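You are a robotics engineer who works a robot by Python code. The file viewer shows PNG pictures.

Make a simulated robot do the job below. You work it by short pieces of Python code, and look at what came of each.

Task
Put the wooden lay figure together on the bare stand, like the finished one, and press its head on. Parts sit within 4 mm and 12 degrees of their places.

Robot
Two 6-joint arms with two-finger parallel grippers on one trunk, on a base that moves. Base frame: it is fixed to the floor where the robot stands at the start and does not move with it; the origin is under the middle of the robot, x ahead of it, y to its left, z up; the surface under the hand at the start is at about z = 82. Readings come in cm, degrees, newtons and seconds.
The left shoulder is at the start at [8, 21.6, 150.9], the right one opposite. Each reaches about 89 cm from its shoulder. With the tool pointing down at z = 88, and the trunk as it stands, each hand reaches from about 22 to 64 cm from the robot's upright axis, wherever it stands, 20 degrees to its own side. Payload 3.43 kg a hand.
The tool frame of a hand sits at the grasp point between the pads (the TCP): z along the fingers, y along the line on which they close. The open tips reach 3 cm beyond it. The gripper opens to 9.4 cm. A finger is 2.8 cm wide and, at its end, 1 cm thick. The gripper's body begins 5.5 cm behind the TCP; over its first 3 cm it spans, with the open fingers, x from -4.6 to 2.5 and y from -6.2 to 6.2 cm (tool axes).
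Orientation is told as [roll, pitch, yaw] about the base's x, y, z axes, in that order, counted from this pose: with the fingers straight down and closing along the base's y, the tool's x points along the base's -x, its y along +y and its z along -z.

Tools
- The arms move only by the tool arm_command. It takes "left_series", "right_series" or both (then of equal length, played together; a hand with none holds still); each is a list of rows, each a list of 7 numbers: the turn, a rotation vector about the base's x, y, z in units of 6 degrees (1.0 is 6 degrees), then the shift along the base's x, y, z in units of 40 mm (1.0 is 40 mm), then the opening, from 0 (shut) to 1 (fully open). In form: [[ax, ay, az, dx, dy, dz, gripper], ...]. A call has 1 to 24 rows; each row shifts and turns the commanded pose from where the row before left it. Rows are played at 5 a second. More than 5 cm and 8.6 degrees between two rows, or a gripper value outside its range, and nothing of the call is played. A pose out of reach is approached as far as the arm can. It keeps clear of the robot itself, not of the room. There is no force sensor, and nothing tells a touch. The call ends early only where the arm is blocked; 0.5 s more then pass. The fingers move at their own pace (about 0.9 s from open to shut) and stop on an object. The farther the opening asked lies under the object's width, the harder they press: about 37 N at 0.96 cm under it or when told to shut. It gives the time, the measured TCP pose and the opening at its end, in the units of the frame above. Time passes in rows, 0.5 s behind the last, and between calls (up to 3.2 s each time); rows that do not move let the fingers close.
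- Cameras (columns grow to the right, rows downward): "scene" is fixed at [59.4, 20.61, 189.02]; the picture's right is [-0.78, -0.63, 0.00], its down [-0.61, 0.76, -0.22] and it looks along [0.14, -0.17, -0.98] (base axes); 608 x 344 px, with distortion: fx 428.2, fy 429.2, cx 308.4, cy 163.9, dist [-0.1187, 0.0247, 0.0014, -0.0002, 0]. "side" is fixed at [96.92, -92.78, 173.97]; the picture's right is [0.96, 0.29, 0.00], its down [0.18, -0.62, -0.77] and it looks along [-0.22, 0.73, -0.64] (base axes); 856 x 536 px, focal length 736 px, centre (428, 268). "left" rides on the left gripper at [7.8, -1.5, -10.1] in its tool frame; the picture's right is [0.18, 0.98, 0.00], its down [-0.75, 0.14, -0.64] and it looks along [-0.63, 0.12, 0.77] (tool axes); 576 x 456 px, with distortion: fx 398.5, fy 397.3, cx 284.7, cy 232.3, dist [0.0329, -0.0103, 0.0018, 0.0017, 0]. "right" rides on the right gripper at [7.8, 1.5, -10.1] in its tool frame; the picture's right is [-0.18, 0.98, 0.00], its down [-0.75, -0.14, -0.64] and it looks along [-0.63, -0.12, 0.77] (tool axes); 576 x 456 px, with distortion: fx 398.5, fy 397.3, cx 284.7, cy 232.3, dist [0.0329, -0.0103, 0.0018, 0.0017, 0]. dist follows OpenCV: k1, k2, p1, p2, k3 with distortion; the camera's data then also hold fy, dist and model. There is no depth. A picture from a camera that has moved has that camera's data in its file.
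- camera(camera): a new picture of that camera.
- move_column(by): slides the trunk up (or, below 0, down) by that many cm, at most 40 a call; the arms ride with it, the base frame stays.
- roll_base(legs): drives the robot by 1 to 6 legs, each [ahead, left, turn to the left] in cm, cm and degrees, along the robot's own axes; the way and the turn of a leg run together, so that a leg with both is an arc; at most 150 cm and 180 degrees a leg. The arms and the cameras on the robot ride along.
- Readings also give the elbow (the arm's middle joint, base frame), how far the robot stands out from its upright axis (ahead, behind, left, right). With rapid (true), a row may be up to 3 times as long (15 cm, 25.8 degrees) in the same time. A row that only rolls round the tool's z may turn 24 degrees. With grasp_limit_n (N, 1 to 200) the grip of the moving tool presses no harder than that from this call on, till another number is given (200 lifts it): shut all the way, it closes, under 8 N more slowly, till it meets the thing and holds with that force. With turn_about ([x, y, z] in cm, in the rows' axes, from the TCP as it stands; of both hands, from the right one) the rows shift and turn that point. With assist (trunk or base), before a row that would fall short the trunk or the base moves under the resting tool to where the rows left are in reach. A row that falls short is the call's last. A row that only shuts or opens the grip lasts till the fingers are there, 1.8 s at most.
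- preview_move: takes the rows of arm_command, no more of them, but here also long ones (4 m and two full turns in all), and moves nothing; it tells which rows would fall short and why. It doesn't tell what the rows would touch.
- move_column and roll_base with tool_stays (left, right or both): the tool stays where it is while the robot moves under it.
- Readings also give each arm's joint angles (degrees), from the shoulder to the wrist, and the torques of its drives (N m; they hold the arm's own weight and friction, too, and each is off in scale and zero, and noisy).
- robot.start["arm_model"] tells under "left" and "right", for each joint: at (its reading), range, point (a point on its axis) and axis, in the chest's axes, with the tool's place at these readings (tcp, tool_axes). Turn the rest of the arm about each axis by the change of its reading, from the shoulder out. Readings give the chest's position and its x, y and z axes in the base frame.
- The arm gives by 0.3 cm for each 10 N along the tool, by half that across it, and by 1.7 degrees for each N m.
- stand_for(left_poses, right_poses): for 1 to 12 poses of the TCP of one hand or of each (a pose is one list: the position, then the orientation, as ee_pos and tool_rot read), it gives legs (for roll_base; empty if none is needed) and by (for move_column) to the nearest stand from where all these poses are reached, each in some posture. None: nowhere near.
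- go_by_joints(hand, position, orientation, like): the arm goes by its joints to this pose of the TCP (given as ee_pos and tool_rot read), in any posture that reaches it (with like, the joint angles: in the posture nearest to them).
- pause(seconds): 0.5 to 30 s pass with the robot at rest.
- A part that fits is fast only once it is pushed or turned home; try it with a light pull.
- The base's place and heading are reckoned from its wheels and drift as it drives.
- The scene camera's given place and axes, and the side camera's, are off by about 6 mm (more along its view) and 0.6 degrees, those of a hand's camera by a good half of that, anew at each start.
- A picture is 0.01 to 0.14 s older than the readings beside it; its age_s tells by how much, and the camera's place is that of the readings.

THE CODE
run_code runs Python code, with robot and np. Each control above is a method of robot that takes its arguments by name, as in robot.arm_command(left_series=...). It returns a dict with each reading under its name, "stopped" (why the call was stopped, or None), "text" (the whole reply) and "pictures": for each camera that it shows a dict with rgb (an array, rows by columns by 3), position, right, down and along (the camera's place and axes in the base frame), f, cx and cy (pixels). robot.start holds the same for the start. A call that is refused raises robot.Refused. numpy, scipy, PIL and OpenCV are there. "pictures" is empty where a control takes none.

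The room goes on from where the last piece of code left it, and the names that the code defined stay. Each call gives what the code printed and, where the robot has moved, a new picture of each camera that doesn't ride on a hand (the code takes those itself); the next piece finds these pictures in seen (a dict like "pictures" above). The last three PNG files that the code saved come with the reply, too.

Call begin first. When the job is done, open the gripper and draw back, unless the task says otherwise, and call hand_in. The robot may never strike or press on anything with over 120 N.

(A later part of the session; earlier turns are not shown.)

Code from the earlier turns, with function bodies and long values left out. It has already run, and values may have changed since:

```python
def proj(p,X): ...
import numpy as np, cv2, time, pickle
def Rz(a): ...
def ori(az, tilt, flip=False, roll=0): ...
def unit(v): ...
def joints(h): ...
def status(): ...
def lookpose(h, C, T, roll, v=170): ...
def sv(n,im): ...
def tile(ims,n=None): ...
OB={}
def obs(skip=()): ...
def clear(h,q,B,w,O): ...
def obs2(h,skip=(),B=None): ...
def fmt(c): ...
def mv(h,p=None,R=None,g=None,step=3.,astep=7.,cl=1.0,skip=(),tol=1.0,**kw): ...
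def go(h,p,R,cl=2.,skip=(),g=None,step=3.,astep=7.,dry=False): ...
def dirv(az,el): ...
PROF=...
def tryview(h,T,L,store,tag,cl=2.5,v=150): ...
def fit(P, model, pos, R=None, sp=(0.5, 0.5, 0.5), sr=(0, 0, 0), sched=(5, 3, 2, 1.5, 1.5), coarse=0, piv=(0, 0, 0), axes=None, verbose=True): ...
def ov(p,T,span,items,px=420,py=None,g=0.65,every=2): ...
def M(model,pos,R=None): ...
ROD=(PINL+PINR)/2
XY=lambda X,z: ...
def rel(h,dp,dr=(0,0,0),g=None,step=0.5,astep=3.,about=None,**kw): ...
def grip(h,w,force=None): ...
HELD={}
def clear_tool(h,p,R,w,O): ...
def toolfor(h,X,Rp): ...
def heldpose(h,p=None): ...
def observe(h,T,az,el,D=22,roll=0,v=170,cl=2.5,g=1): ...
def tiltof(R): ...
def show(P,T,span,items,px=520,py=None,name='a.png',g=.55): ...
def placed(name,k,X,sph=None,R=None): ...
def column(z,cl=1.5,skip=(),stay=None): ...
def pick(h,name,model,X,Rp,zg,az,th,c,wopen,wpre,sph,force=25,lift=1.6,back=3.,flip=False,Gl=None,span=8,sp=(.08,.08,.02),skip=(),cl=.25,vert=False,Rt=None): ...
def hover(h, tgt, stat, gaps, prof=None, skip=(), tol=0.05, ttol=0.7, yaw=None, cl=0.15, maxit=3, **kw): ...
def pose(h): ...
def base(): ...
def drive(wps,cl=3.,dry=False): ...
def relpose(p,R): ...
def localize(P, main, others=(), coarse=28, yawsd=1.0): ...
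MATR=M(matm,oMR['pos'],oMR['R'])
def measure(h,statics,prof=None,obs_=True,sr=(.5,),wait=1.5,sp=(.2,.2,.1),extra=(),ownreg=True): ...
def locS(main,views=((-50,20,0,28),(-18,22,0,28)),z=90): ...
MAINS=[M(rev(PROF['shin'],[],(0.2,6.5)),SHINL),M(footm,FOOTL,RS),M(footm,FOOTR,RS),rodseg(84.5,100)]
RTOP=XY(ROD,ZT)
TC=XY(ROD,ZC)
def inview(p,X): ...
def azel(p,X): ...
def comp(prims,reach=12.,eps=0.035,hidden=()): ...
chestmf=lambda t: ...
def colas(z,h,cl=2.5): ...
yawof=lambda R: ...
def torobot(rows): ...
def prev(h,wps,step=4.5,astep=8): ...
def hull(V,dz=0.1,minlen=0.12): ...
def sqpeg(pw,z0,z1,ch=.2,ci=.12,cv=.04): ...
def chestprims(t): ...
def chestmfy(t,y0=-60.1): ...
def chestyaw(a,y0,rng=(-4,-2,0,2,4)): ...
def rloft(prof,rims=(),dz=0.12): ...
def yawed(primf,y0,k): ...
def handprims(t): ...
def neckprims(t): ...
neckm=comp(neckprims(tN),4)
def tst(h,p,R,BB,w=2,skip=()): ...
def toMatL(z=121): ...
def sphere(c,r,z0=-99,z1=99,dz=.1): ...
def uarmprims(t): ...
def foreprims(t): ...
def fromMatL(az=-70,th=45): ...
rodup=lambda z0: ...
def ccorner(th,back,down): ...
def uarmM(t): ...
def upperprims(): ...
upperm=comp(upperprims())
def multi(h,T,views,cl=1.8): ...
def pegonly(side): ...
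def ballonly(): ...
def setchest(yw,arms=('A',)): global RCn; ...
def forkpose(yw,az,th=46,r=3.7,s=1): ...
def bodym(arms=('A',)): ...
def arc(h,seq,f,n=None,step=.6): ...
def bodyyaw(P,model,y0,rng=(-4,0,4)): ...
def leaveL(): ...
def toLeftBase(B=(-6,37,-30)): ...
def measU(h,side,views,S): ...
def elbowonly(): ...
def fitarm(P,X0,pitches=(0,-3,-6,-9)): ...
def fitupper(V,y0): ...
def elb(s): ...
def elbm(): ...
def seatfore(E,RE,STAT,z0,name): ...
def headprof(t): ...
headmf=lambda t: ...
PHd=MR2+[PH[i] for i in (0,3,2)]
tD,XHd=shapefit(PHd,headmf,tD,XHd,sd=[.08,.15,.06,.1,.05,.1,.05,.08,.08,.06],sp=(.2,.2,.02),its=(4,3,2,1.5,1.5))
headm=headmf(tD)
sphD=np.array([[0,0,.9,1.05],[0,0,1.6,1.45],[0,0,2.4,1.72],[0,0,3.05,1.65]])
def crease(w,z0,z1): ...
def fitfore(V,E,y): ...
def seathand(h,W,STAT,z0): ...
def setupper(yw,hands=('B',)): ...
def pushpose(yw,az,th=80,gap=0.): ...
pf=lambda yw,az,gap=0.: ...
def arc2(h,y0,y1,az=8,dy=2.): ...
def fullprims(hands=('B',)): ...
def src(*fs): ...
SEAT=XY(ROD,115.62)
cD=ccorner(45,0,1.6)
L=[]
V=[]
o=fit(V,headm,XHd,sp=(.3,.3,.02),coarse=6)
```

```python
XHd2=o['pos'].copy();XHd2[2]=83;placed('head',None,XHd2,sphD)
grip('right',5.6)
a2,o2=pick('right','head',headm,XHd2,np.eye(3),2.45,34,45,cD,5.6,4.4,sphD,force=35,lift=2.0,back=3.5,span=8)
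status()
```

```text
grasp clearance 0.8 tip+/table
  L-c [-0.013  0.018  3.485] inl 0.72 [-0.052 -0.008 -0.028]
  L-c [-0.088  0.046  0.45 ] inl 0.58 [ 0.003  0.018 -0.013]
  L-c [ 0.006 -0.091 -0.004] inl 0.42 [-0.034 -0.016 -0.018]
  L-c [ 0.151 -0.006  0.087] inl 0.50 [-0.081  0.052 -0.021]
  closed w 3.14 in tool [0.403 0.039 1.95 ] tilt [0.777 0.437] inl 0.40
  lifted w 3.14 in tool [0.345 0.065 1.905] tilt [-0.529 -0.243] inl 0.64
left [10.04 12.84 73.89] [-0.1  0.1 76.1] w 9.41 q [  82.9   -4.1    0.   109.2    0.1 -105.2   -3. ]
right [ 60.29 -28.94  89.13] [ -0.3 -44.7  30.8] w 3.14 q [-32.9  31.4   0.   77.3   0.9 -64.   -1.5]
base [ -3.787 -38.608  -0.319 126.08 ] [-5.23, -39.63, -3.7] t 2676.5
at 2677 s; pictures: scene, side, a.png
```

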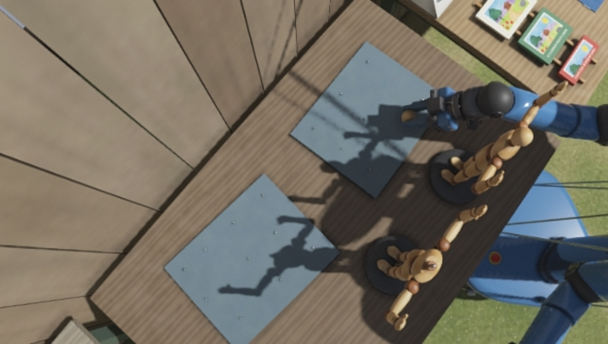

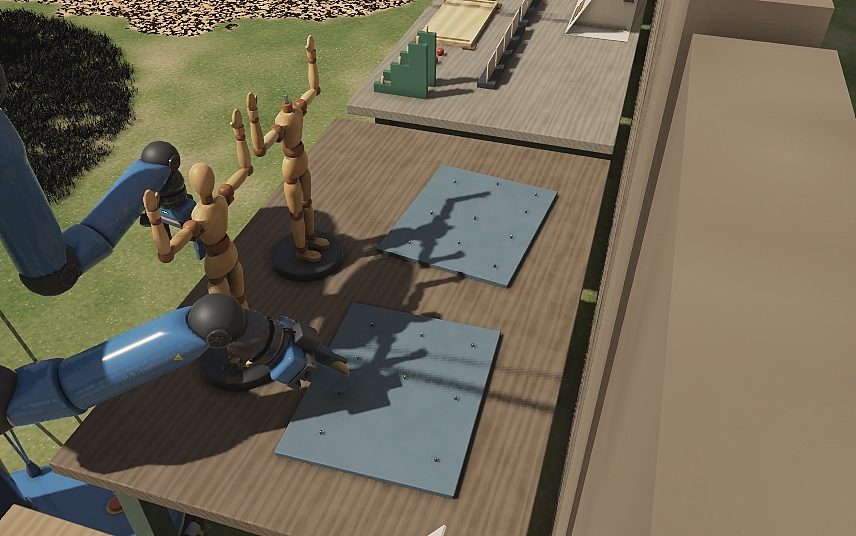

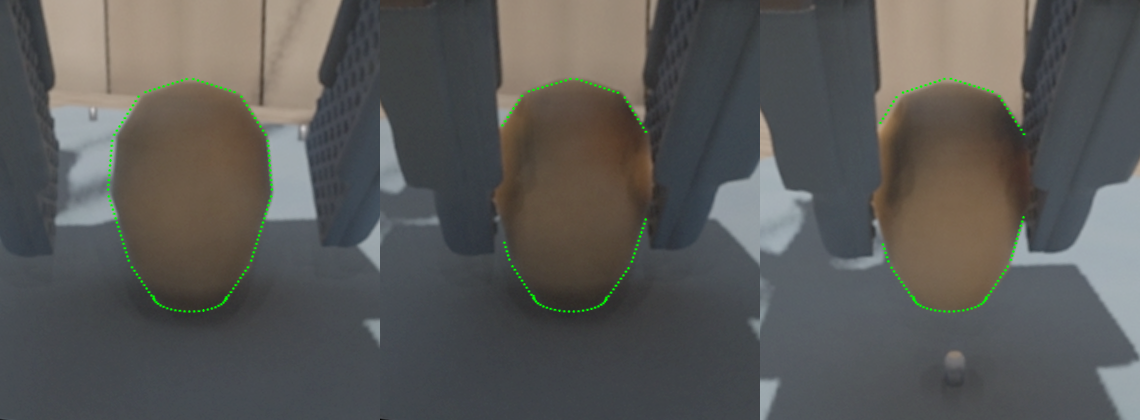

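```python
def headw(p,X,z=2.4):
    C=p['position'];G=X+[0,0,z];d=unit(G-C);ex=unit(np.cross(d,[0,0,1]));ey=np.cross(ex,d)
    s=np.arange(-2.4,2.4,.01);out=[]
    im=p['rgb'].astype(np.float32)
    from scipy.ndimage import map_coordinates,gaussian_filter1d
    pr=0
    for dz in (-.15,0,.15,.3):
        U=proj(p,G+s[:,None]*ex+dz*ey);U=np.asarray(U).reshape(-1,2)
        pr=pr+np.stack([map_coordinates(im[...,c],[U[:,1],U[:,0]],order=1) for c in range(3)],1)
    g=np.linalg.norm(gaussian_filter1d(pr,4,axis=0,order=1),axis=1)
    a=s[(s<-1.25)&(s>-2.1)][np.argmax(g[(s<-1.25)&(s>-2.1)])];b=s[(s>1.25)&(s<2.1)][np.argmax(g[(s>1.25)&(s<2.1)])]
    return round((b-a)/2,3),round((a+b)/2,2),round(np.linalg.norm(G-C),1)
for p in PHd+V+L: print(azel(p,XHd+[0,0,2.4]),headw(p,XHd))
XFh=np.array([43.35,-19.88,115.78])
ims=[]
allp=[]
for k,v in list(globals().items()):
    if isinstance(v,list) and v and all(isinstance(x,dict) and 'rgb' in x and 'position' in x for x in v): allp+=v
allp=list({id(x):x for x in allp}.values());print(len(allp))
cand=[p for p in allp if inview(p,XFh+[0,0,2.4]) and np.linalg.norm(p['position']-XFh)<55]
for p in cand: print(p['cam'],azel(p,XFh+[0,0,2.4]),headw(p,XFh))
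sv('a.png',tile([ov(p,XFh+[0,0,2.3],7,[M(headm,XFh)],280,280) for p in cand[:15]],5))
```

```text
(60, 31, 31) (np.float64(1.575), np.float64(-0.13), np.float64(30.7))
(85, 29, 30) (np.float64(1.67), np.float64(-0.04), np.float64(30.1))
(62, 15, 23) (np.float64(1.665), np.float64(0.0), np.float64(23.0))
(90, 16, 23) (np.float64(1.695), np.float64(0.01), np.float64(23.0))
(73, 46, 20) (np.float64(1.685), np.float64(0.01), np.float64(19.8))
(65, 44, 26) (np.float64(1.695), np.float64(-0.01), np.float64(26.2))
(110, 69, 25) (np.float64(1.695), np.float64(0.01), np.float64(24.6))
(86, 18, 22) (np.float64(1.705), np.float64(0.0), np.float64(22.1))
(40, 18, 21) (np.float64(1.55), np.float64(0.24), np.float64(21.2))
(71, 53, 28) (np.float64(1.69), np.float64(-0.0), np.float64(27.9))
672
left (-87, 20, 33) (np.float64(1.9), np.float64(-0.15), np.float64(32.7))
right (-2, -21, 22) (np.float64(1.68), np.float64(-0.04), np.float64(22.3))
right (-55, -42, 31) (np.float64(1.675), np.float64(-0.42), np.float64(30.5))
right (-81, -57, 25) (np.float64(1.825), np.float64(-0.27), np.float64(24.6))
right (-80, -56, 25) (np.float64(1.785), np.float64(-0.31), np.float64(25.3))
right (-80, -57, 26) (np.float64(1.545), np.float64(-0.28), np.float64(25.7))
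right (-80, -55, 24) (np.float64(2.04), np.float64(-0.05), np.float64(24.4))
right (-80, -55, 24) (np.float64(1.76), np.float64(-0.33), np.float64(24.4))
right (-79, -55, 25) (np.float64(1.69), np.float64(-0.37), np.float64(24.6))
right (-79, -56, 25) (np.float64(1.655), np.float64(-0.11), np.float64(25.4))
right (-79, -56, 24) (np.float64(1.655), np.float64(-0.36), np.float64(24.1))
right (160, -48, 30) (np.float64(1.42), np.float64(-0.14), np.float64(30.4))
right (162, -48, 32) (np.float64(1.395), np.float64(-0.13), np.float64(32.1))
right (155, -33, 28) (np.float64(2.045), np.float64(0.01), np.float64(27.6))
right (-137, -44, 39) (np.float64(1.675), np.float64(-0.42), np.float64(38.6))
left (-112, -25, 55) (np.float64(1.56), np.float64(0.03), np.float64(54.8))
left (-87, 6, 41) (np.float64(1.63), np.float64(-0.03), np.float64(41.1))
left (-87, 6, 41) (np.float64(1.555), np.float64(0.06), np.float64(41.1))
left (-87, 4, 41) (np.float64(1.985), np.float64(0.11), np.float64(41.2))
left (-87, 4, 41) (np.float64(1.93), np.float64(0.17), np.float64(41.3))
left (-87, 3, 41) (np.float64(1.525), np.float64(0.27), np.float64(41.1))
left (-87, 0, 41) (np.float64(1.825), np.float64(-0.18), np.float64(41.0))
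left (-87, -7, 41) (np.float64(1.695), np.float64(-0.09), np.float64(41.4))
right (144, -44, 41) (np.float64(1.675), np.float64(-0.42), np.float64(41.0))
left (-78, -10, 47) (np.float64(1.68), np.float64(-0.07), np.float64(46.7))
left (-78, -10, 47) (np.float64(1.68), np.float64(-0.07), np.float64(46.7))
left (-78, -10, 47) (np.float64(1.675), np.float64(-0.08), np.float64(46.7))
left (-78, -10, 47) (np.float64(1.675), np.float64(-0.08), np.float64(46.7))
left (-78, -10, 47) (np.float64(1.675), np.float64(-0.08), np.float64(46.7))
left (-78, -10, 47) (np.float64(1.675), np.float64(-0.08), np.float64(46.7))
left (-78, -10, 47) (np.float64(1.675), np.float64(-0.08), np.float64(46.7))
left (-77, -7, 49) (np.float64(1.69), np.float64(0.01), np.float64(48.7))
left (-77, -7, 49) (np.float64(1.685), np.float64(0.01), np.float64(48.7))
left (-77, -7, 49) (np.float64(1.69), np.float64(0.01), np.float64(48.7))
left (-77, -7, 49) (np.float64(1.685), np.float64(0.01), np.float64(48.7))
left (-77, -7, 49) (np.float64(1.69), np.float64(0.01), np.float64(48.7))
left (-77, -7, 49) (np.float64(1.685), np.float64(0.02), np.float64(48.7))
left (-77, -7, 49) (np.float64(1.69), np.float64(0.02), np.float64(48.7))
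left (-77, -7, 49) (np.float64(1.67), np.float64(-0.0), np.float64(48.7))
left (-77, -7, 49) (np.float64(1.67), np.float64(0.01), np.float64(48.6))
left (-77, -7, 49) (np.float64(1.665), np.float64(0.01), np.float64(48.7))
left (-77, -7, 49) (np.float64(1.705), np.float64(0.01), np.float64(48.8))
left (-76, -7, 51) (np.float64(1.685), np.float64(0.01), np.float64(50.7))
left (-76, -7, 51) (np.float64(1.47), np.float64(0.21), np.float64(50.7))
left (-76, -7, 51) (np.float64(1.68), np.float64(0.02), np.float64(50.8))
left (-77, -7, 51) (np.float64(1.7), np.float64(0.02), np.float64(50.7))
left (-76, -7, 51) (np.float64(1.675), np.float64(0.0), np.float64(50.7))
left (-71, -1, 48) (np.float64(1.55), np.float64(-0.06), np.float64(48.2))
left (-82, 8, 41) (np.float64(1.855), np.float64(-0.22), np.float64(40.6))
left (-82, 8, 41) (np.float64(1.845), np.float64(-0.25), np.float64(40.6))
left (-82, 7, 40) (np.float64(1.595), np.float64(0.25), np.float64(40.4))
left (-82, 6, 40) (np.float64(1.61), np.float64(0.25), np.float64(40.4))
left (-82, 6, 40) (np.float64(1.6), np.float64(0.25), np.float64(40.3))
left (-82, 6, 40) (np.float64(1.87), np.float64(-0.04), np.float64(40.2))
left (-82, 6, 40) (np.float64(1.87), np.float64(-0.02), np.float64(40.3))
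left (-83, 5, 40) (np.float64(1.755), np.float64(-0.05), np.float64(40.2))
left (-82, 3, 40) (np.float64(1.67), np.float64(0.1), np.float64(40.2))
left (-83, 2, 40) (np.float64(1.62), np.float64(0.05), np.float64(40.1))
right (-38, -16, 27) (np.float64(1.675), np.float64(-0.42), np.float64(26.5))
left (-88, 5, 49) (np.float64(1.71), np.float64(-0.04), np.float64(49.3))
left (-93, -2, 49) (np.float64(1.7), np.float64(-0.11), np.float64(49.0))
left (-64, 0, 48) (np.float64(1.505), np.float64(-0.16), np.float64(47.9))
left (-95, -3, 49) (np.float64(1.725), np.float64(0.06), np.float64(48.5))
left (-90, -8, 51) (np.float64(1.665), np.float64(-0.39), np.float64(50.5))
left (-90, -9, 50) (np.float64(1.675), np.float64(-0.42), np.float64(50.4))
left (-91, -9, 50) (np.float64(1.58), np.float64(0.09), np.float64(50.2))
left (-68, -8, 49) (np.float64(1.97), np.float64(0.01), np.float64(49.1))
left (-68, -8, 49) (np.float64(2.04), np.float64(0.06), np.float64(49.0))
left (-91, -8, 50) (np.float64(1.61), np.float64(0.3), np.float64(50.3))
left (-71, -7, 49) (np.float64(1.68), np.float64(0.06), np.float64(48.6))
left (-75, -1, 55) (np.float64(1.815), np.float64(0.07), np.float64(54.9))
left (-91, 6, 48) (np.float64(1.7), np.float64(-0.02), np.float64(47.9))
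left (-84, 1, 42) (np.float64(1.565), np.float64(0.1), np.float64(42.4))
left (-65, 0, 45) (np.float64(2.0), np.float64(-0.09), np.float64(45.1))
left (-66, -1, 46) (np.float64(1.715), np.float64(-0.07), np.float64(46.1))
left (-66, -1, 46) (np.float64(1.71), np.float64(-0.05), np.float64(46.1))
left (-66, -1, 46) (np.float64(1.71), np.float64(-0.05), np.float64(46.1))
left (-66, -1, 46) (np.float64(1.71), np.float64(-0.05), np.float64(46.1))
left (-66, -1, 46) (np.float64(1.71), np.float64(-0.05), np.float64(46.1))
left (-66, -1, 46) (np.float64(1.705), np.float64(-0.05), np.float64(46.1))
left (-66, -1, 46) (np.float64(1.715), np.float64(-0.09), np.float64(46.1))
right (-54, 2, 34) (np.float64(1.675), np.float64(0.02), np.float64(34.1))
right (1, -8, 37) (np.float64(1.665), np.float64(0.01), np.float64(36.5))
right (-27, -2, 30) (np.float64(1.65), np.float64(-0.04), np.float64(29.8))
at 2677 s; pictures: a.png
```

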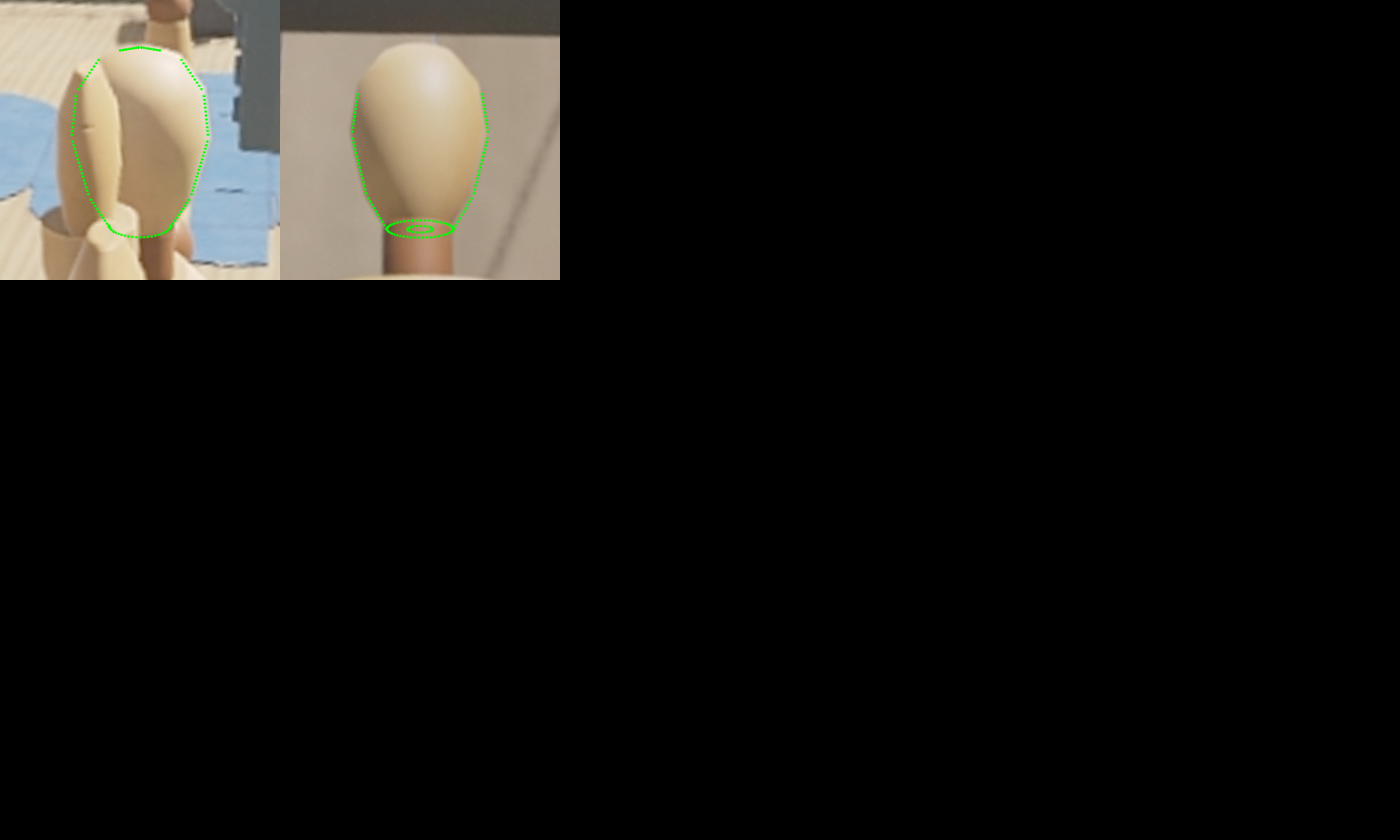

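```python
OB.pop('head',None)
p,R=pose('right');print(mv('right',p+[1.5,-3,3.5],cl=1,step=1.5))
print(go('right',[66,-38,97],ori(45,45),cl=3))
B=base();q0=joints('right');O=obs2('right');ok=True
for z in (126,131,137,143,150):
    B1=B.copy();B1[3]=z;c=clear('right',q0,B1,1,O);print(z,fmt(c));ok&=c[0]>4
if ok: column(150.4,cl=4)
status()
```

```text
(array([ 0.087, -0.013,  0.02 ]), array([0., 0., 0.]))
(array([-0.258, -0.138, -0.22 ]), array([ 0.271,  0.128, -0.295]))
126 2.9 upper/neigh
131 5.9 body/neigh
137 7.0 body/neigh
143 9.7 body/neigh
150 14.4 body/fig
left [10.04 12.8  73.92] [-0.1  0.1 76.1] w 9.41 q [  82.9   -4.1    0.   109.2    0.1 -105.3   -3. ]
right [ 64.1  -43.77  96.78] [  0.4 -45.1  41.1] w 3.14 q [-13.3  34.7   0.   85.8  22.4 -80.8 -27.2]
base [ -3.83  -38.73   -0.319 126.12 ] [-5.23, -39.64, -3.7] t 2679.0
at 2679 s; pictures: scene, side
```

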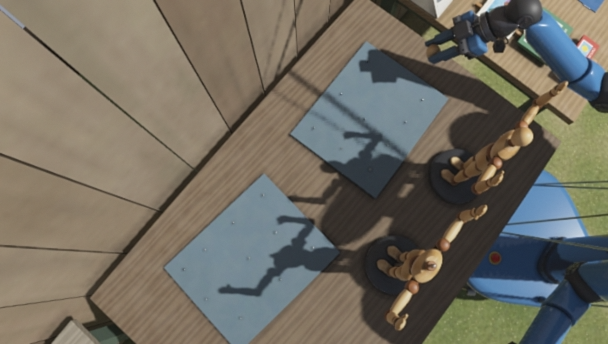

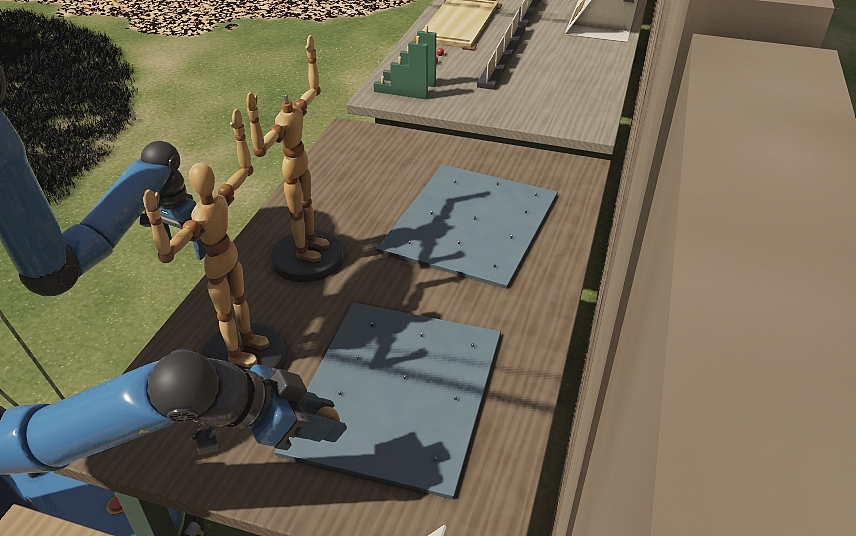

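```python
column(150.4,cl=2.5);status()
print(go('right',*relpose([26,-62,-22],ori(-60,45)),cl=3,step=2.5))
drive([(-12,-38,0),(-12,14,0),(-19,14,0)]);status()
L=locS(MAINS,views=((-62,22,0,32),(-35,22,0,32)));status()
```

```text
left [10.16 12.67 98.08] [-0.1  0.1 76.1] w 9.41 q [  82.9   -4.2    0.   109.8    0.1 -105.7   -3. ]
right [ 64.29 -43.78 121.13] [  0.4 -45.1  40.9] w 3.14 q [-13.3  34.9   0.   86.   22.2 -81.2 -26.9]
base [ -3.719 -38.744  -0.319 149.97 ] [-5.23, -39.63, -3.7] t 2682.5
(array([-0.169,  0.146,  0.16 ]), array([-0.174, -0.099,  0.241]))
drive clearance (np.float64(9.378523943942113), 'base', 'legs')
base [-19.168  14.28   -0.221 150.05 ] []
left [-2.24 66.47 98.19] [-0.2  0.1 76.2] w 9.41 q [  82.9   -4.1    0.   109.8    0.1 -105.8   -3. ]
right [  4.36 -50.05 128.13] [  0.  -45.1 -63.2] w 3.14 q [  69.1   14.     0.   139.6    7.1 -108.7   -4.4]
base [-19.168  14.28   -0.221 150.05 ] [-17.68, 13.25, -3.4] t 2698.6
  coarse [ 0.594 -0.075] inl 0.60 n 469
  coarse [0.566 0.077] inl 0.72 n 479
  tri z err 0.03293851810499859
  yaw -0.36356325057906463 inl 0.68 n 658
drift [-0.458 -0.375  0.   ] yaw -0.3578355225695644 inl 0.66 sd [0.009 0.01  0.039]
left [30.6  14.2  99.13] [  8.8 -38.5 -52.5] w 9.41 q [-19.4  -7.1   0.  106.2  11.2 -61.1 -28.4]
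right [  4.48 -50.13 128.14] [  0.  -45.1 -63.2] w 3.15 q [  69.1   14.     0.   139.6    7.1 -108.7   -4.4]
base [-18.753  14.21    0.137 150.04 ] [-17.68, 13.25, -3.4] t 2710.4
at 2710 s; pictures: scene, side
```

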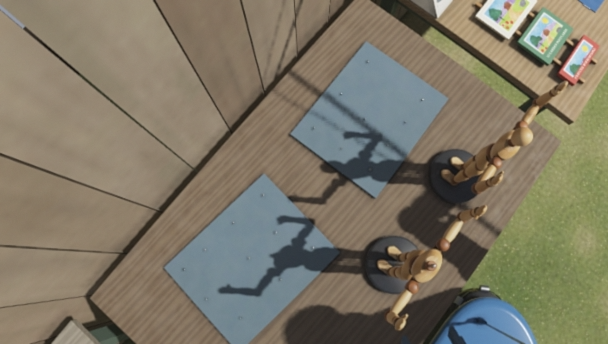

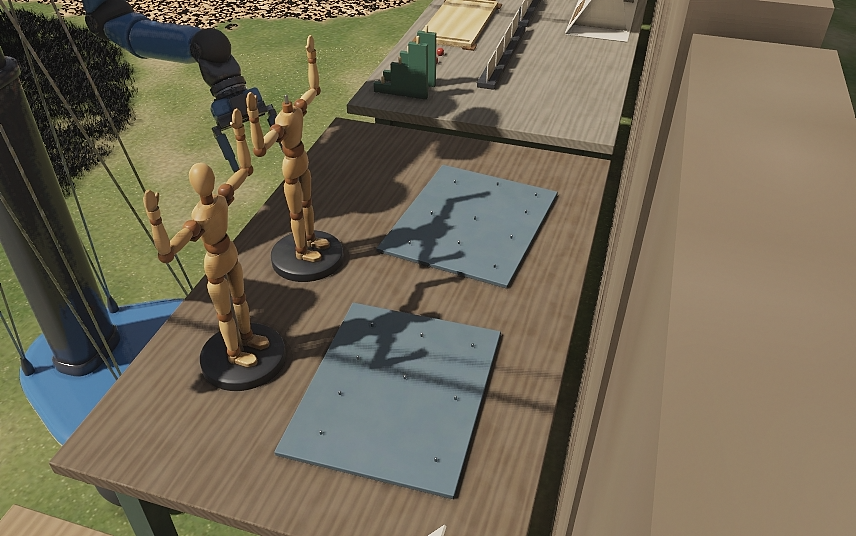

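```python
T=SEAT+[0,0,1.2]
for az,D in ((-58,27),(-58,29),(-52,27),(-45,26)):
    p,R=lookpose('left',T-dirv(az,-4)*D,T,0,170);print(az,D,[fmt(c) for c in sorted(clear_tool('left',p,R,9.4,obs()))[:2]],tst('left',p,R,base()))
H=HELD['right'];print(H.keys())
for yw in (-9,):
    p,R=toolfor('right',RTOP+[0,0,3.0],Rz(yw));print(p,tst('right',p,R,base()),yawof(heldpose('right')[1]))
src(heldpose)
```

```text
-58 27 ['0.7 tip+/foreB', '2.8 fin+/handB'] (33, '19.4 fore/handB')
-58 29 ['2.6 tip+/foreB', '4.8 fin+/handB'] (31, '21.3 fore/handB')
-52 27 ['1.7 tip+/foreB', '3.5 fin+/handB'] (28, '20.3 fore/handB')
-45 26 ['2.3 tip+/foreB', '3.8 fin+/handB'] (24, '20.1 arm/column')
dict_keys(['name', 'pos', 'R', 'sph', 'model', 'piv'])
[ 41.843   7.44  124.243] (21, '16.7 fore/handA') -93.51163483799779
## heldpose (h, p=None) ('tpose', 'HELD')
at 2710 s; pictures: none, as the robot has not moved
```

```python
print(go('left',[26,26,106],ori(-50,50),cl=3))
observe('left',T,-55,-4,30,cl=2.5)
neckS=M(neckm,XY(ROD,114.27))
STAT=[rodup(115.8),M(upperm,TC,Rz(-180.4))]
p,R=toolfor('right',RTOP+[0,0,3.0],Rz(-9))
print(go('right',p-dirv(25,0)*12+[0,0,3],R,cl=3))
print(go('right',p,R,cl=1.5))
P,o=measure('right',STAT,PROF['head']);print(o['pos']-RTOP,tiltof(o['R']))
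show(P,RTOP+[0,0,2],13,[M(H['model'],o['pos'],o['R'])]+STAT,px=650);status()
```

```text
(array([-0.294,  0.098, -0.07 ]), array([-0.265, -0.306,  0.157]))
(array([-0.016, -0.194, -0.053]), array([ 0.17 , -0.084, -0.232]))
(array([-0.093,  0.089, -0.253]), array([ 0.17 , -0.083, -0.032]))
  reg right [-0.011 -0.024  0.   ] sd [0.009 0.013 0.   ] inl 0.83 n 48
  reg left [-0.016 -0.04   0.   ] sd [0.008 0.007 0.   ] inl 0.77 n 414
  view right [ 0.003 -0.01  -0.248] inl 0.66 n 98
  view left [-0.025 -0.038  0.143] inl 0.85 n 129
[0.061 0.136 2.799] [ 0.045 -0.201]
left [ 34.63  17.97 117.22] [ 19.4 -61.1 -80.8] w 9.41 q [  2.    0.6   0.  119.5  49.6 -79.1 -58.2]
right [ 42.31   2.87 123.99] [  0.9 -45.   20.8] w 3.15 q [-12.2  20.9   0.  117.1   9.3 -93.7  -8.1]
base [-18.717  14.273   0.137 150.   ] [-17.68, 13.25, -3.4] t 2721.7
at 2722 s; pictures: scene, side, a.png
```

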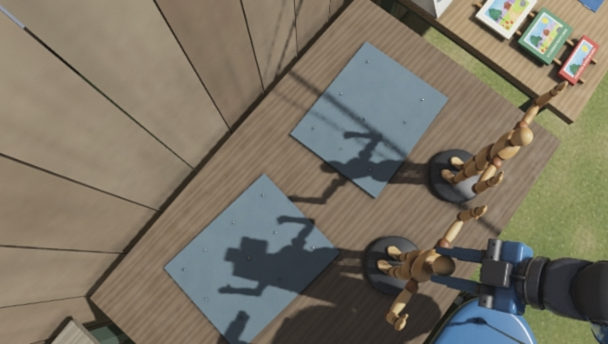

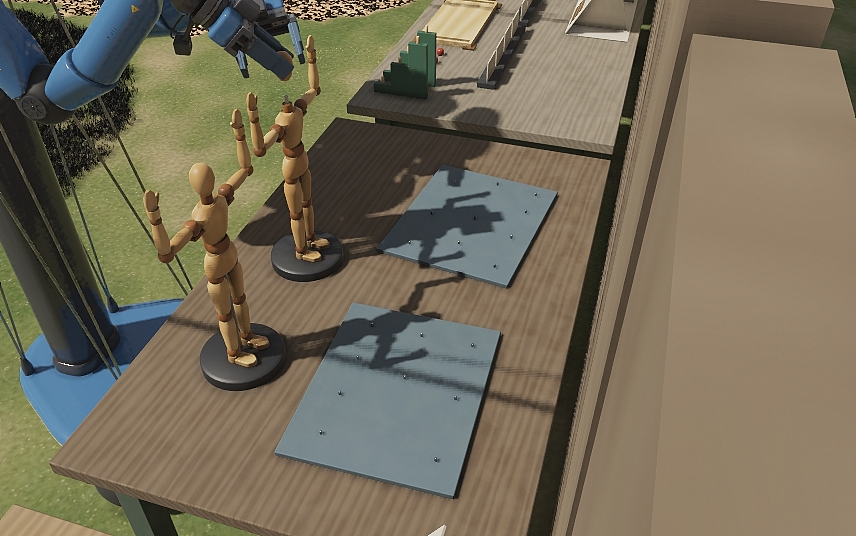

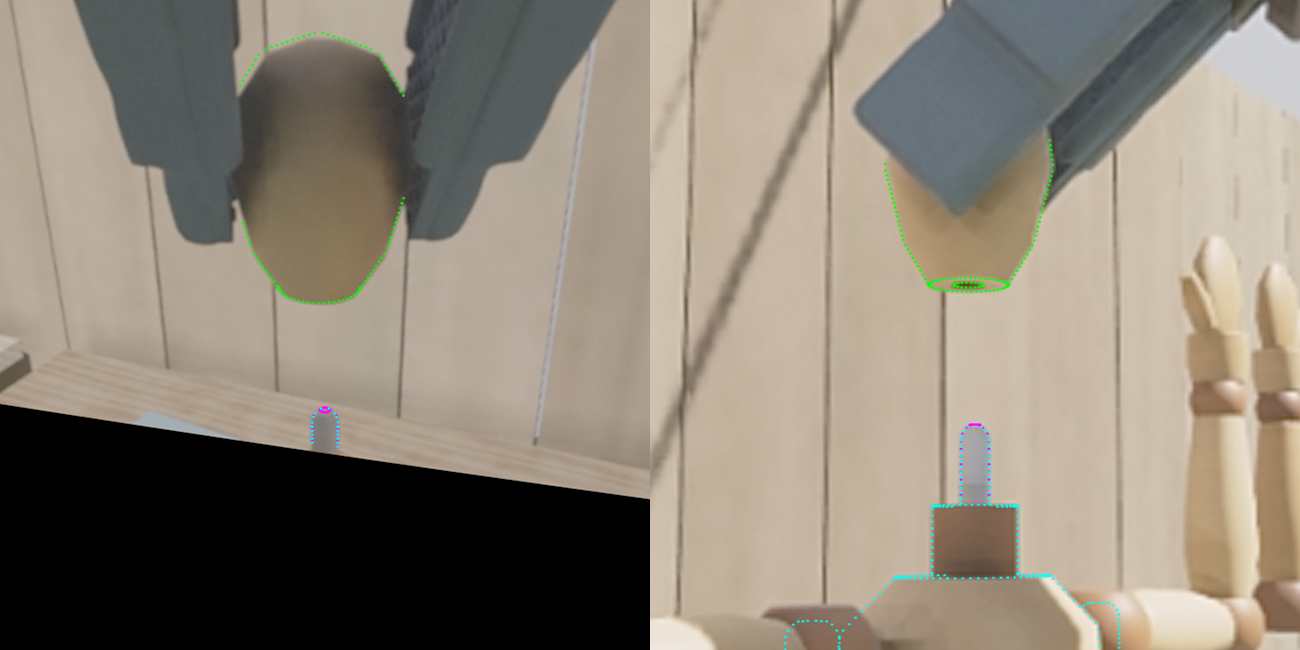

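```python
P,o=hover('right',RTOP,STAT,[1.0,0.3],PROF['head'],skip=('rod','neck'),sr=(.5,),ttol=0.8,tol=.06)
show(P,RTOP+[0,0,0.3],6,[M(H['model'],o['pos'],o['R'])]+STAT,px=650);status()
```

```text
reg right [-0.006 -0.018  0.   ] sd [0.009 0.014 0.   ] inl 0.81 n 48
  reg left [-0.021 -0.036  0.   ] sd [0.008 0.007 0.   ] inl 0.77 n 414
  view right [ 0.002 -0.008 -0.24 ] inl 0.65 n 98
  view left [-0.019 -0.04   0.151] inl 0.85 n 129
offset [0.065 0.143 2.793] tilt [ 0.018 -0.175] yaw err 0.0
  reg right [ 0.012 -0.045  0.   ] sd [0.007 0.009 0.   ] inl 0.65 n 145
  reg left [-0.021 -0.034  0.   ] sd [0.008 0.007 0.   ] inl 0.76 n 414
  view right [ 0.001  0.018 -0.124] inl 0.68 n 100
  view left [ 0.011 -0.006  0.123] inl 0.80 n 128
offset [0.127 0.011 1.033] tilt [-0.075 -0.235] yaw err 0.0
  reg right [-0.022 -0.006  0.   ] sd [0.006 0.008 0.   ] inl 0.64 n 176
  reg left [-0.021 -0.037  0.   ] sd [0.008 0.007 0.   ] inl 0.76 n 414
  view right [-0.001  0.008 -0.1  ] inl 0.66 n 98
  view left [ 0.001 -0.003  0.077] inl 0.80 n 128
offset [-0.004 -0.039  0.353] tilt [-0.055 -0.309] yaw err 0.0
left [ 34.64  17.98 117.22] [ 19.4 -61.1 -80.8] w 9.41 q [  2.    0.6   0.  119.5  49.6 -79.1 -58.2]
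right [ 42.4    2.69 121.64] [  0.7 -45.   20.8] w 3.15 q [-12.   18.2   0.  115.8   9.5 -89.8  -8.9]
base [-18.698  14.284   0.137 150.   ] [-17.68, 13.25, -3.4] t 2729.0
at 2729 s; pictures: scene, side, a.png
```

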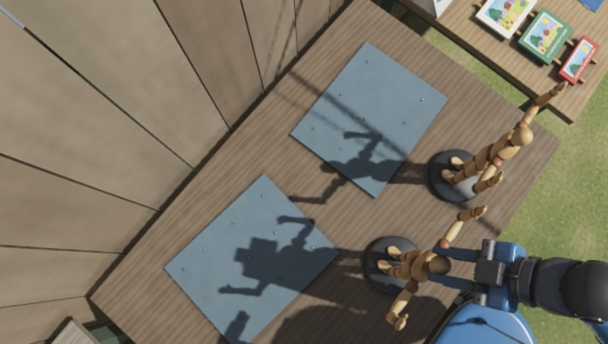

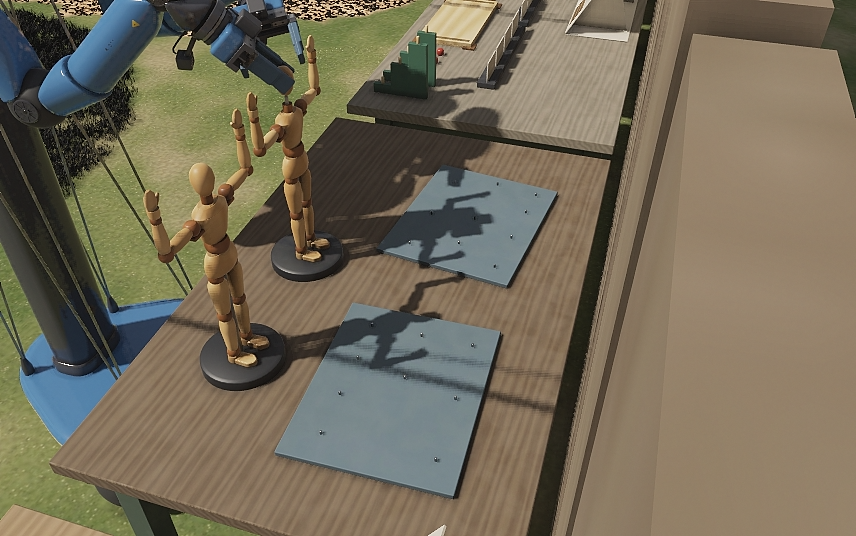

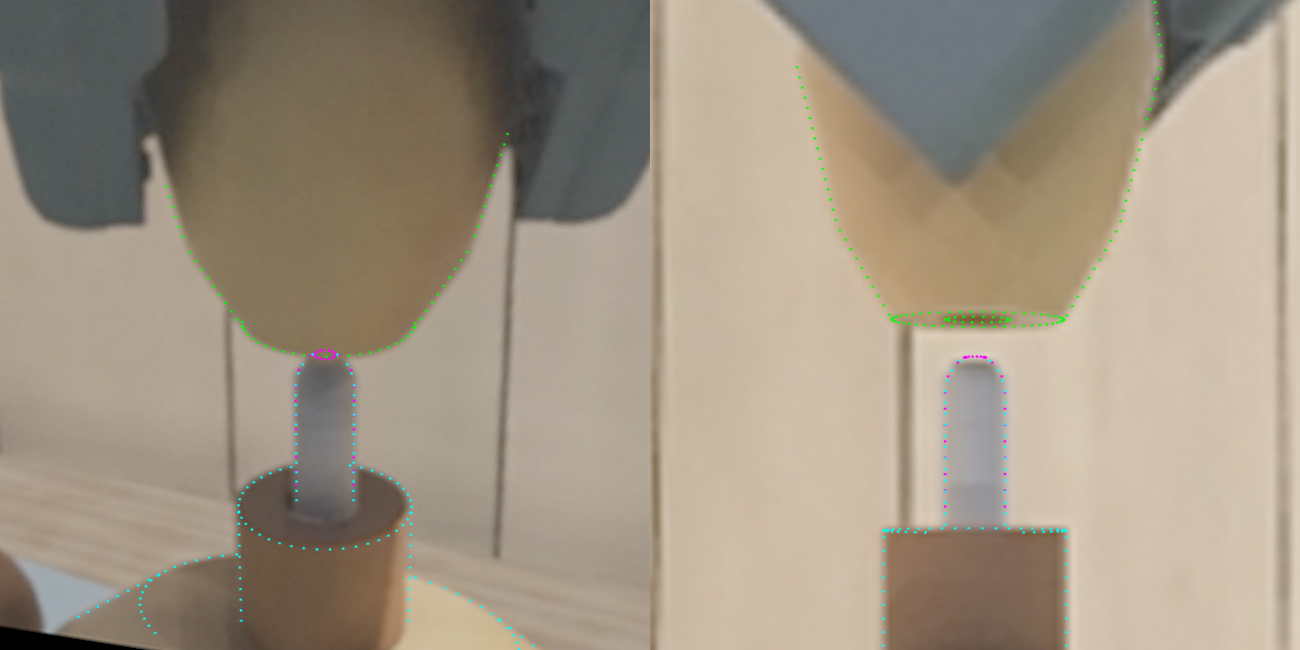

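```python
LOG=[];cmd=np.zeros(3);z00=o['pos'][2]-SEAT[2];p00=pose('right')[0].copy();print('start gap',z00)
import io,contextlib
def pstep(d):
    global cmd,P,o
    if np.any(d): rel('right',d,step=.15);cmd=cmd+d
    with contextlib.redirect_stdout(io.StringIO()): P,o=measure('right',STAT,PROF['head'])
    tp=pose('right')[0];g=o['pos']-SEAT;rg=P[1].get('reg',np.zeros(3))
    print('cmd gap %.2f | tcp gap %.2f | head'%(z00+cmd[2],z00+tp[2]-p00[2]),np.round(g,3),'tilt',np.round(tiltof(o['R']),1),'fig',np.round(rg,3),'tcp xy',np.round((tp-p00-cmd)[:2],2),'w %.2f'%P[0]['w'])
    LOG.append((cmd.copy(),tp,g,rg));return g[2]-(z00+cmd[2])
for dz in (.45,.3,.3,.25,.25,.2,.15):
    lag=pstep(np.array([0,0,-dz]))
    if lag>.17: break
show(P,SEAT+[0,0,0.8],7,[M(H['model'],o['pos'],o['R'])]+STAT,px=650)
```

```text
start gap 1.932716650854971
cmd gap 1.48 | tcp gap 1.37 | head [-0.017 -0.038  1.412] tilt [-0.1 -0.4] fig [0.018 0.016 0.038] tcp xy [-0.15  0.04] w 3.15
cmd gap 1.18 | tcp gap 1.17 | head [-0.005  0.004  1.201] tilt [-0.2 -0.4] fig [0.018 0.016 0.036] tcp xy [-0.05  0.1 ] w 3.15
cmd gap 0.88 | tcp gap 0.93 | head [ 0.006 -0.032  0.866] tilt [-0.1 -0.4] fig [0.018 0.016 0.034] tcp xy [-0.03  0.07] w 3.15
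cmd gap 0.63 | tcp gap 0.66 | head [ 0.073 -0.041  0.628] tilt [-0.1 -0.3] fig [0.014 0.013 0.036] tcp xy [0.08 0.02] w 3.15
cmd gap 0.38 | tcp gap 0.39 | head [ 0.042 -0.068  0.366] tilt [-0.  -0.3] fig [0.009 0.01  0.037] tcp xy [-0.02 -0.02] w 3.15
cmd gap 0.18 | tcp gap 0.24 | head [ 0.074 -0.047  0.21 ] tilt [ 0.1 -0.3] fig [0.008 0.009 0.035] tcp xy [-0.03 -0.03] w 3.15
cmd gap 0.03 | tcp gap 0.07 | head [ 0.07  -0.025  0.097] tilt [ 0.1 -0.2] fig [0.005 0.007 0.033] tcp xy [0.06 0.03] w 3.15
at 2745 s; pictures: scene, side, a.png
```

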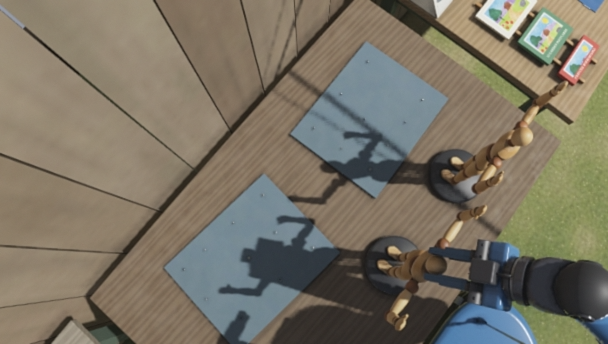

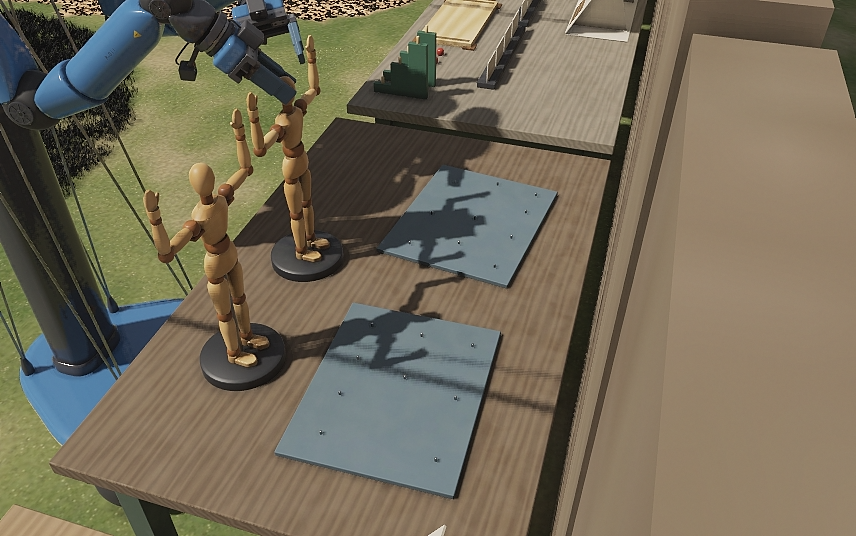

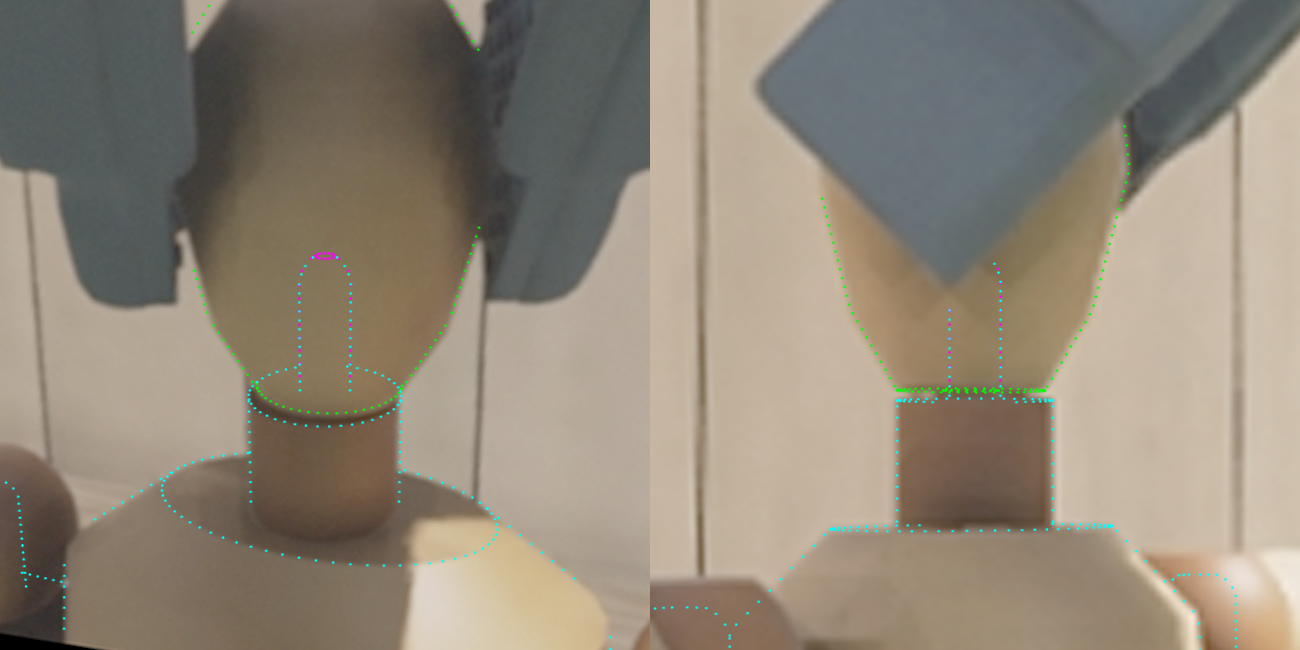

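```python
fw=dirv(25,0)
pstep(np.array([0,0,-.15]))
for i in range(3):
    pstep(np.array([0,0,-.15])+fw*.035)
    if np.hypot(*LOG[-1][3][:2])>.12: break
show(P,SEAT+[0,0,0.8],7,[M(H['model'],o['pos'],o['R'])]+STAT,px=650);status()
```

```text
cmd gap -0.12 | tcp gap 0.08 | head [ 0.06  -0.034  0.123] tilt [-0.2 -0.6] fig [ 0.035  0.02  -0.052] tcp xy [-0.06 -0.06] w 3.15
cmd gap -0.27 | tcp gap 0.08 | head [ 0.057 -0.023  0.131] tilt [-0.2 -0.7] fig [ 0.034  0.022 -0.023] tcp xy [-0.09 -0.08] w 3.15
cmd gap -0.42 | tcp gap 0.07 | head [ 0.063 -0.029  0.122] tilt [-0.1 -0.9] fig [ 0.034  0.022 -0.025] tcp xy [-0.13 -0.09] w 3.15
cmd gap -0.57 | tcp gap 0.07 | head [ 0.048 -0.015  0.13 ] tilt [-0.  -0.9] fig [ 0.051  0.035 -0.007] tcp xy [-0.16 -0.11] w 3.15
left [ 34.39  18.06 117.21] [ 19.6 -61.1 -80.7] w 9.41 q [  2.    0.6   0.  119.5  49.6 -79.1 -58.2]
right [ 42.33   2.63 119.78] [  0.4 -45.4  21.2] w 3.15 q [-12.1  16.3   0.  114.2   9.4 -85.9  -9.7]
base [-18.83   14.155   0.137 149.94 ] [-17.68, 13.25, -3.4] t 2752.5
at 2753 s; pictures: scene, side, a.png
```

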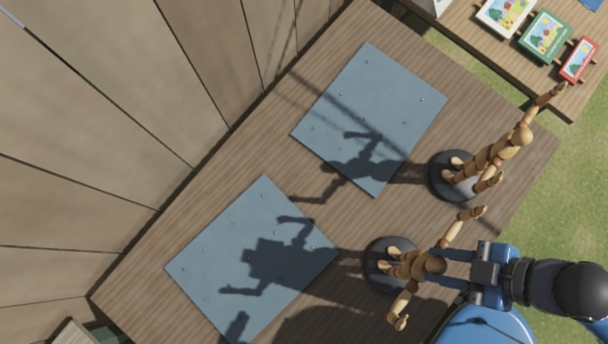

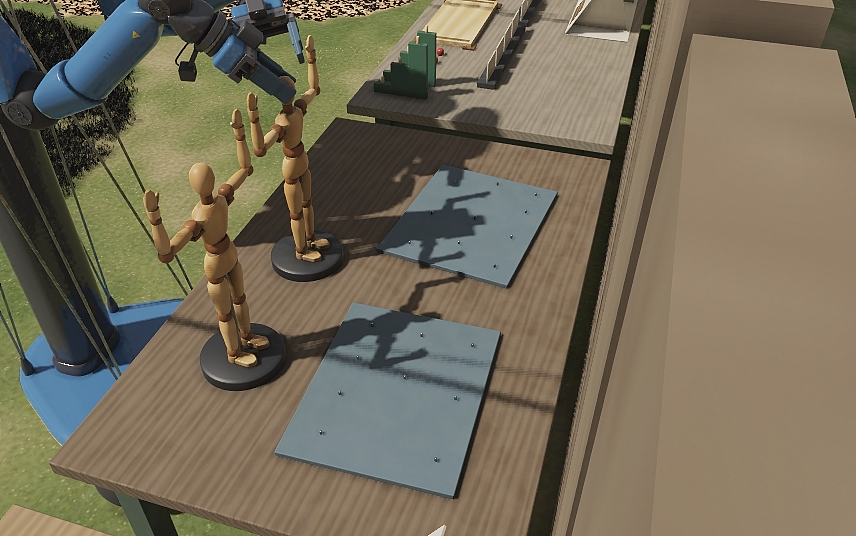

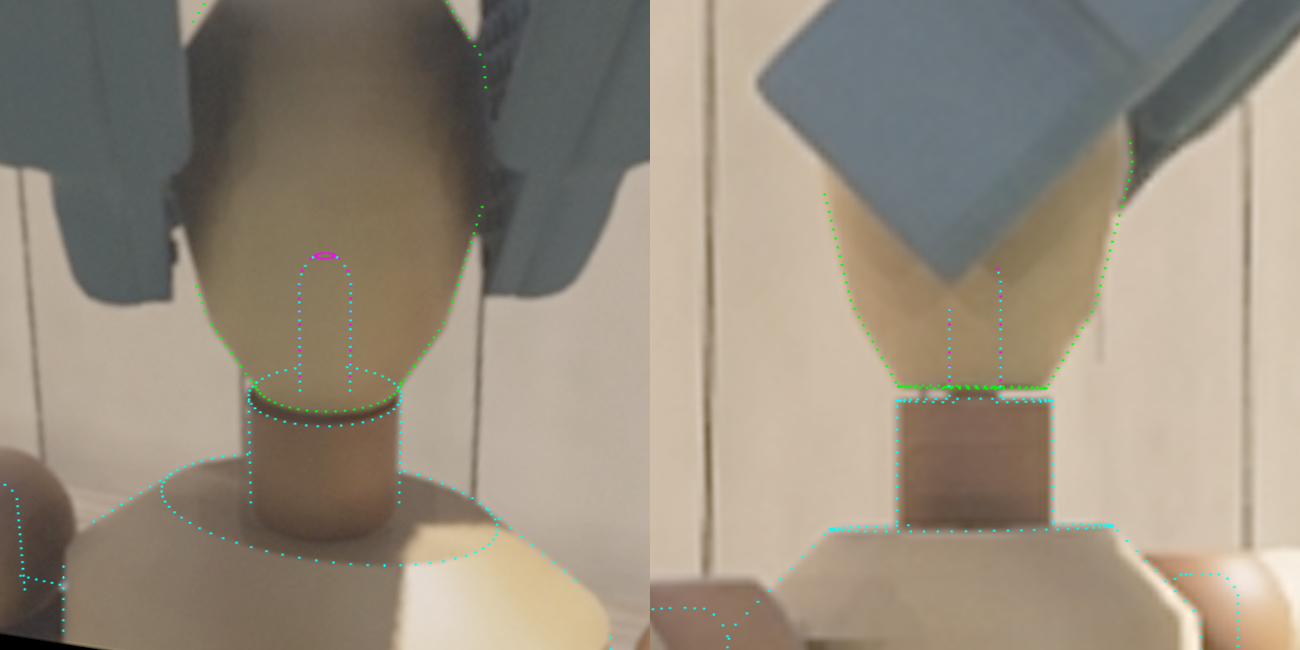

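```python
pstep(np.array([0,0,.45])-fw*.105)
pstep(np.array([0,0,.2]))
pstep(np.array([0,0,.12]))
pstep(np.array([0,0,.12]))
show(P,SEAT+[0,0,0.8],7,[M(H['model'],o['pos'],o['R'])]+STAT,px=650);status()
```

```text
cmd gap -0.12 | tcp gap 0.11 | head [ 0.039 -0.012  0.158] tilt [-0.1 -0.7] fig [0.004 0.011 0.082] tcp xy [-0.08 -0.06] w 3.15
cmd gap 0.08 | tcp gap 0.11 | head [ 0.04  -0.016  0.156] tilt [-0.2 -0.4] fig [0.036 0.031 0.062] tcp xy [-0.07 -0.05] w 3.15
cmd gap 0.20 | tcp gap 0.12 | head [ 0.04  -0.029  0.149] tilt [-0.3 -0.3] fig [0.045 0.038 0.064] tcp xy [-0.06 -0.05] w 3.15
cmd gap 0.32 | tcp gap 0.12 | head [ 0.036 -0.021  0.162] tilt [-0.2 -0.3] fig [-0.032 -0.015  0.082] tcp xy [-0.06 -0.05] w 3.15
left [ 34.65  18.   117.32] [ 19.4 -61.1 -80.8] w 9.41 q [  2.    0.6   0.  119.5  49.6 -79.1 -58.2]
right [ 42.34   2.64 119.83] [  0.6 -44.8  21.3] w 3.15 q [-12.1  16.6   0.  114.5   9.3 -87.1  -9.5]
base [-18.677  14.125   0.137 150.02 ] [-17.68, 13.25, -3.4] t 2761.0
at 2761 s; pictures: scene, side, a.png
```

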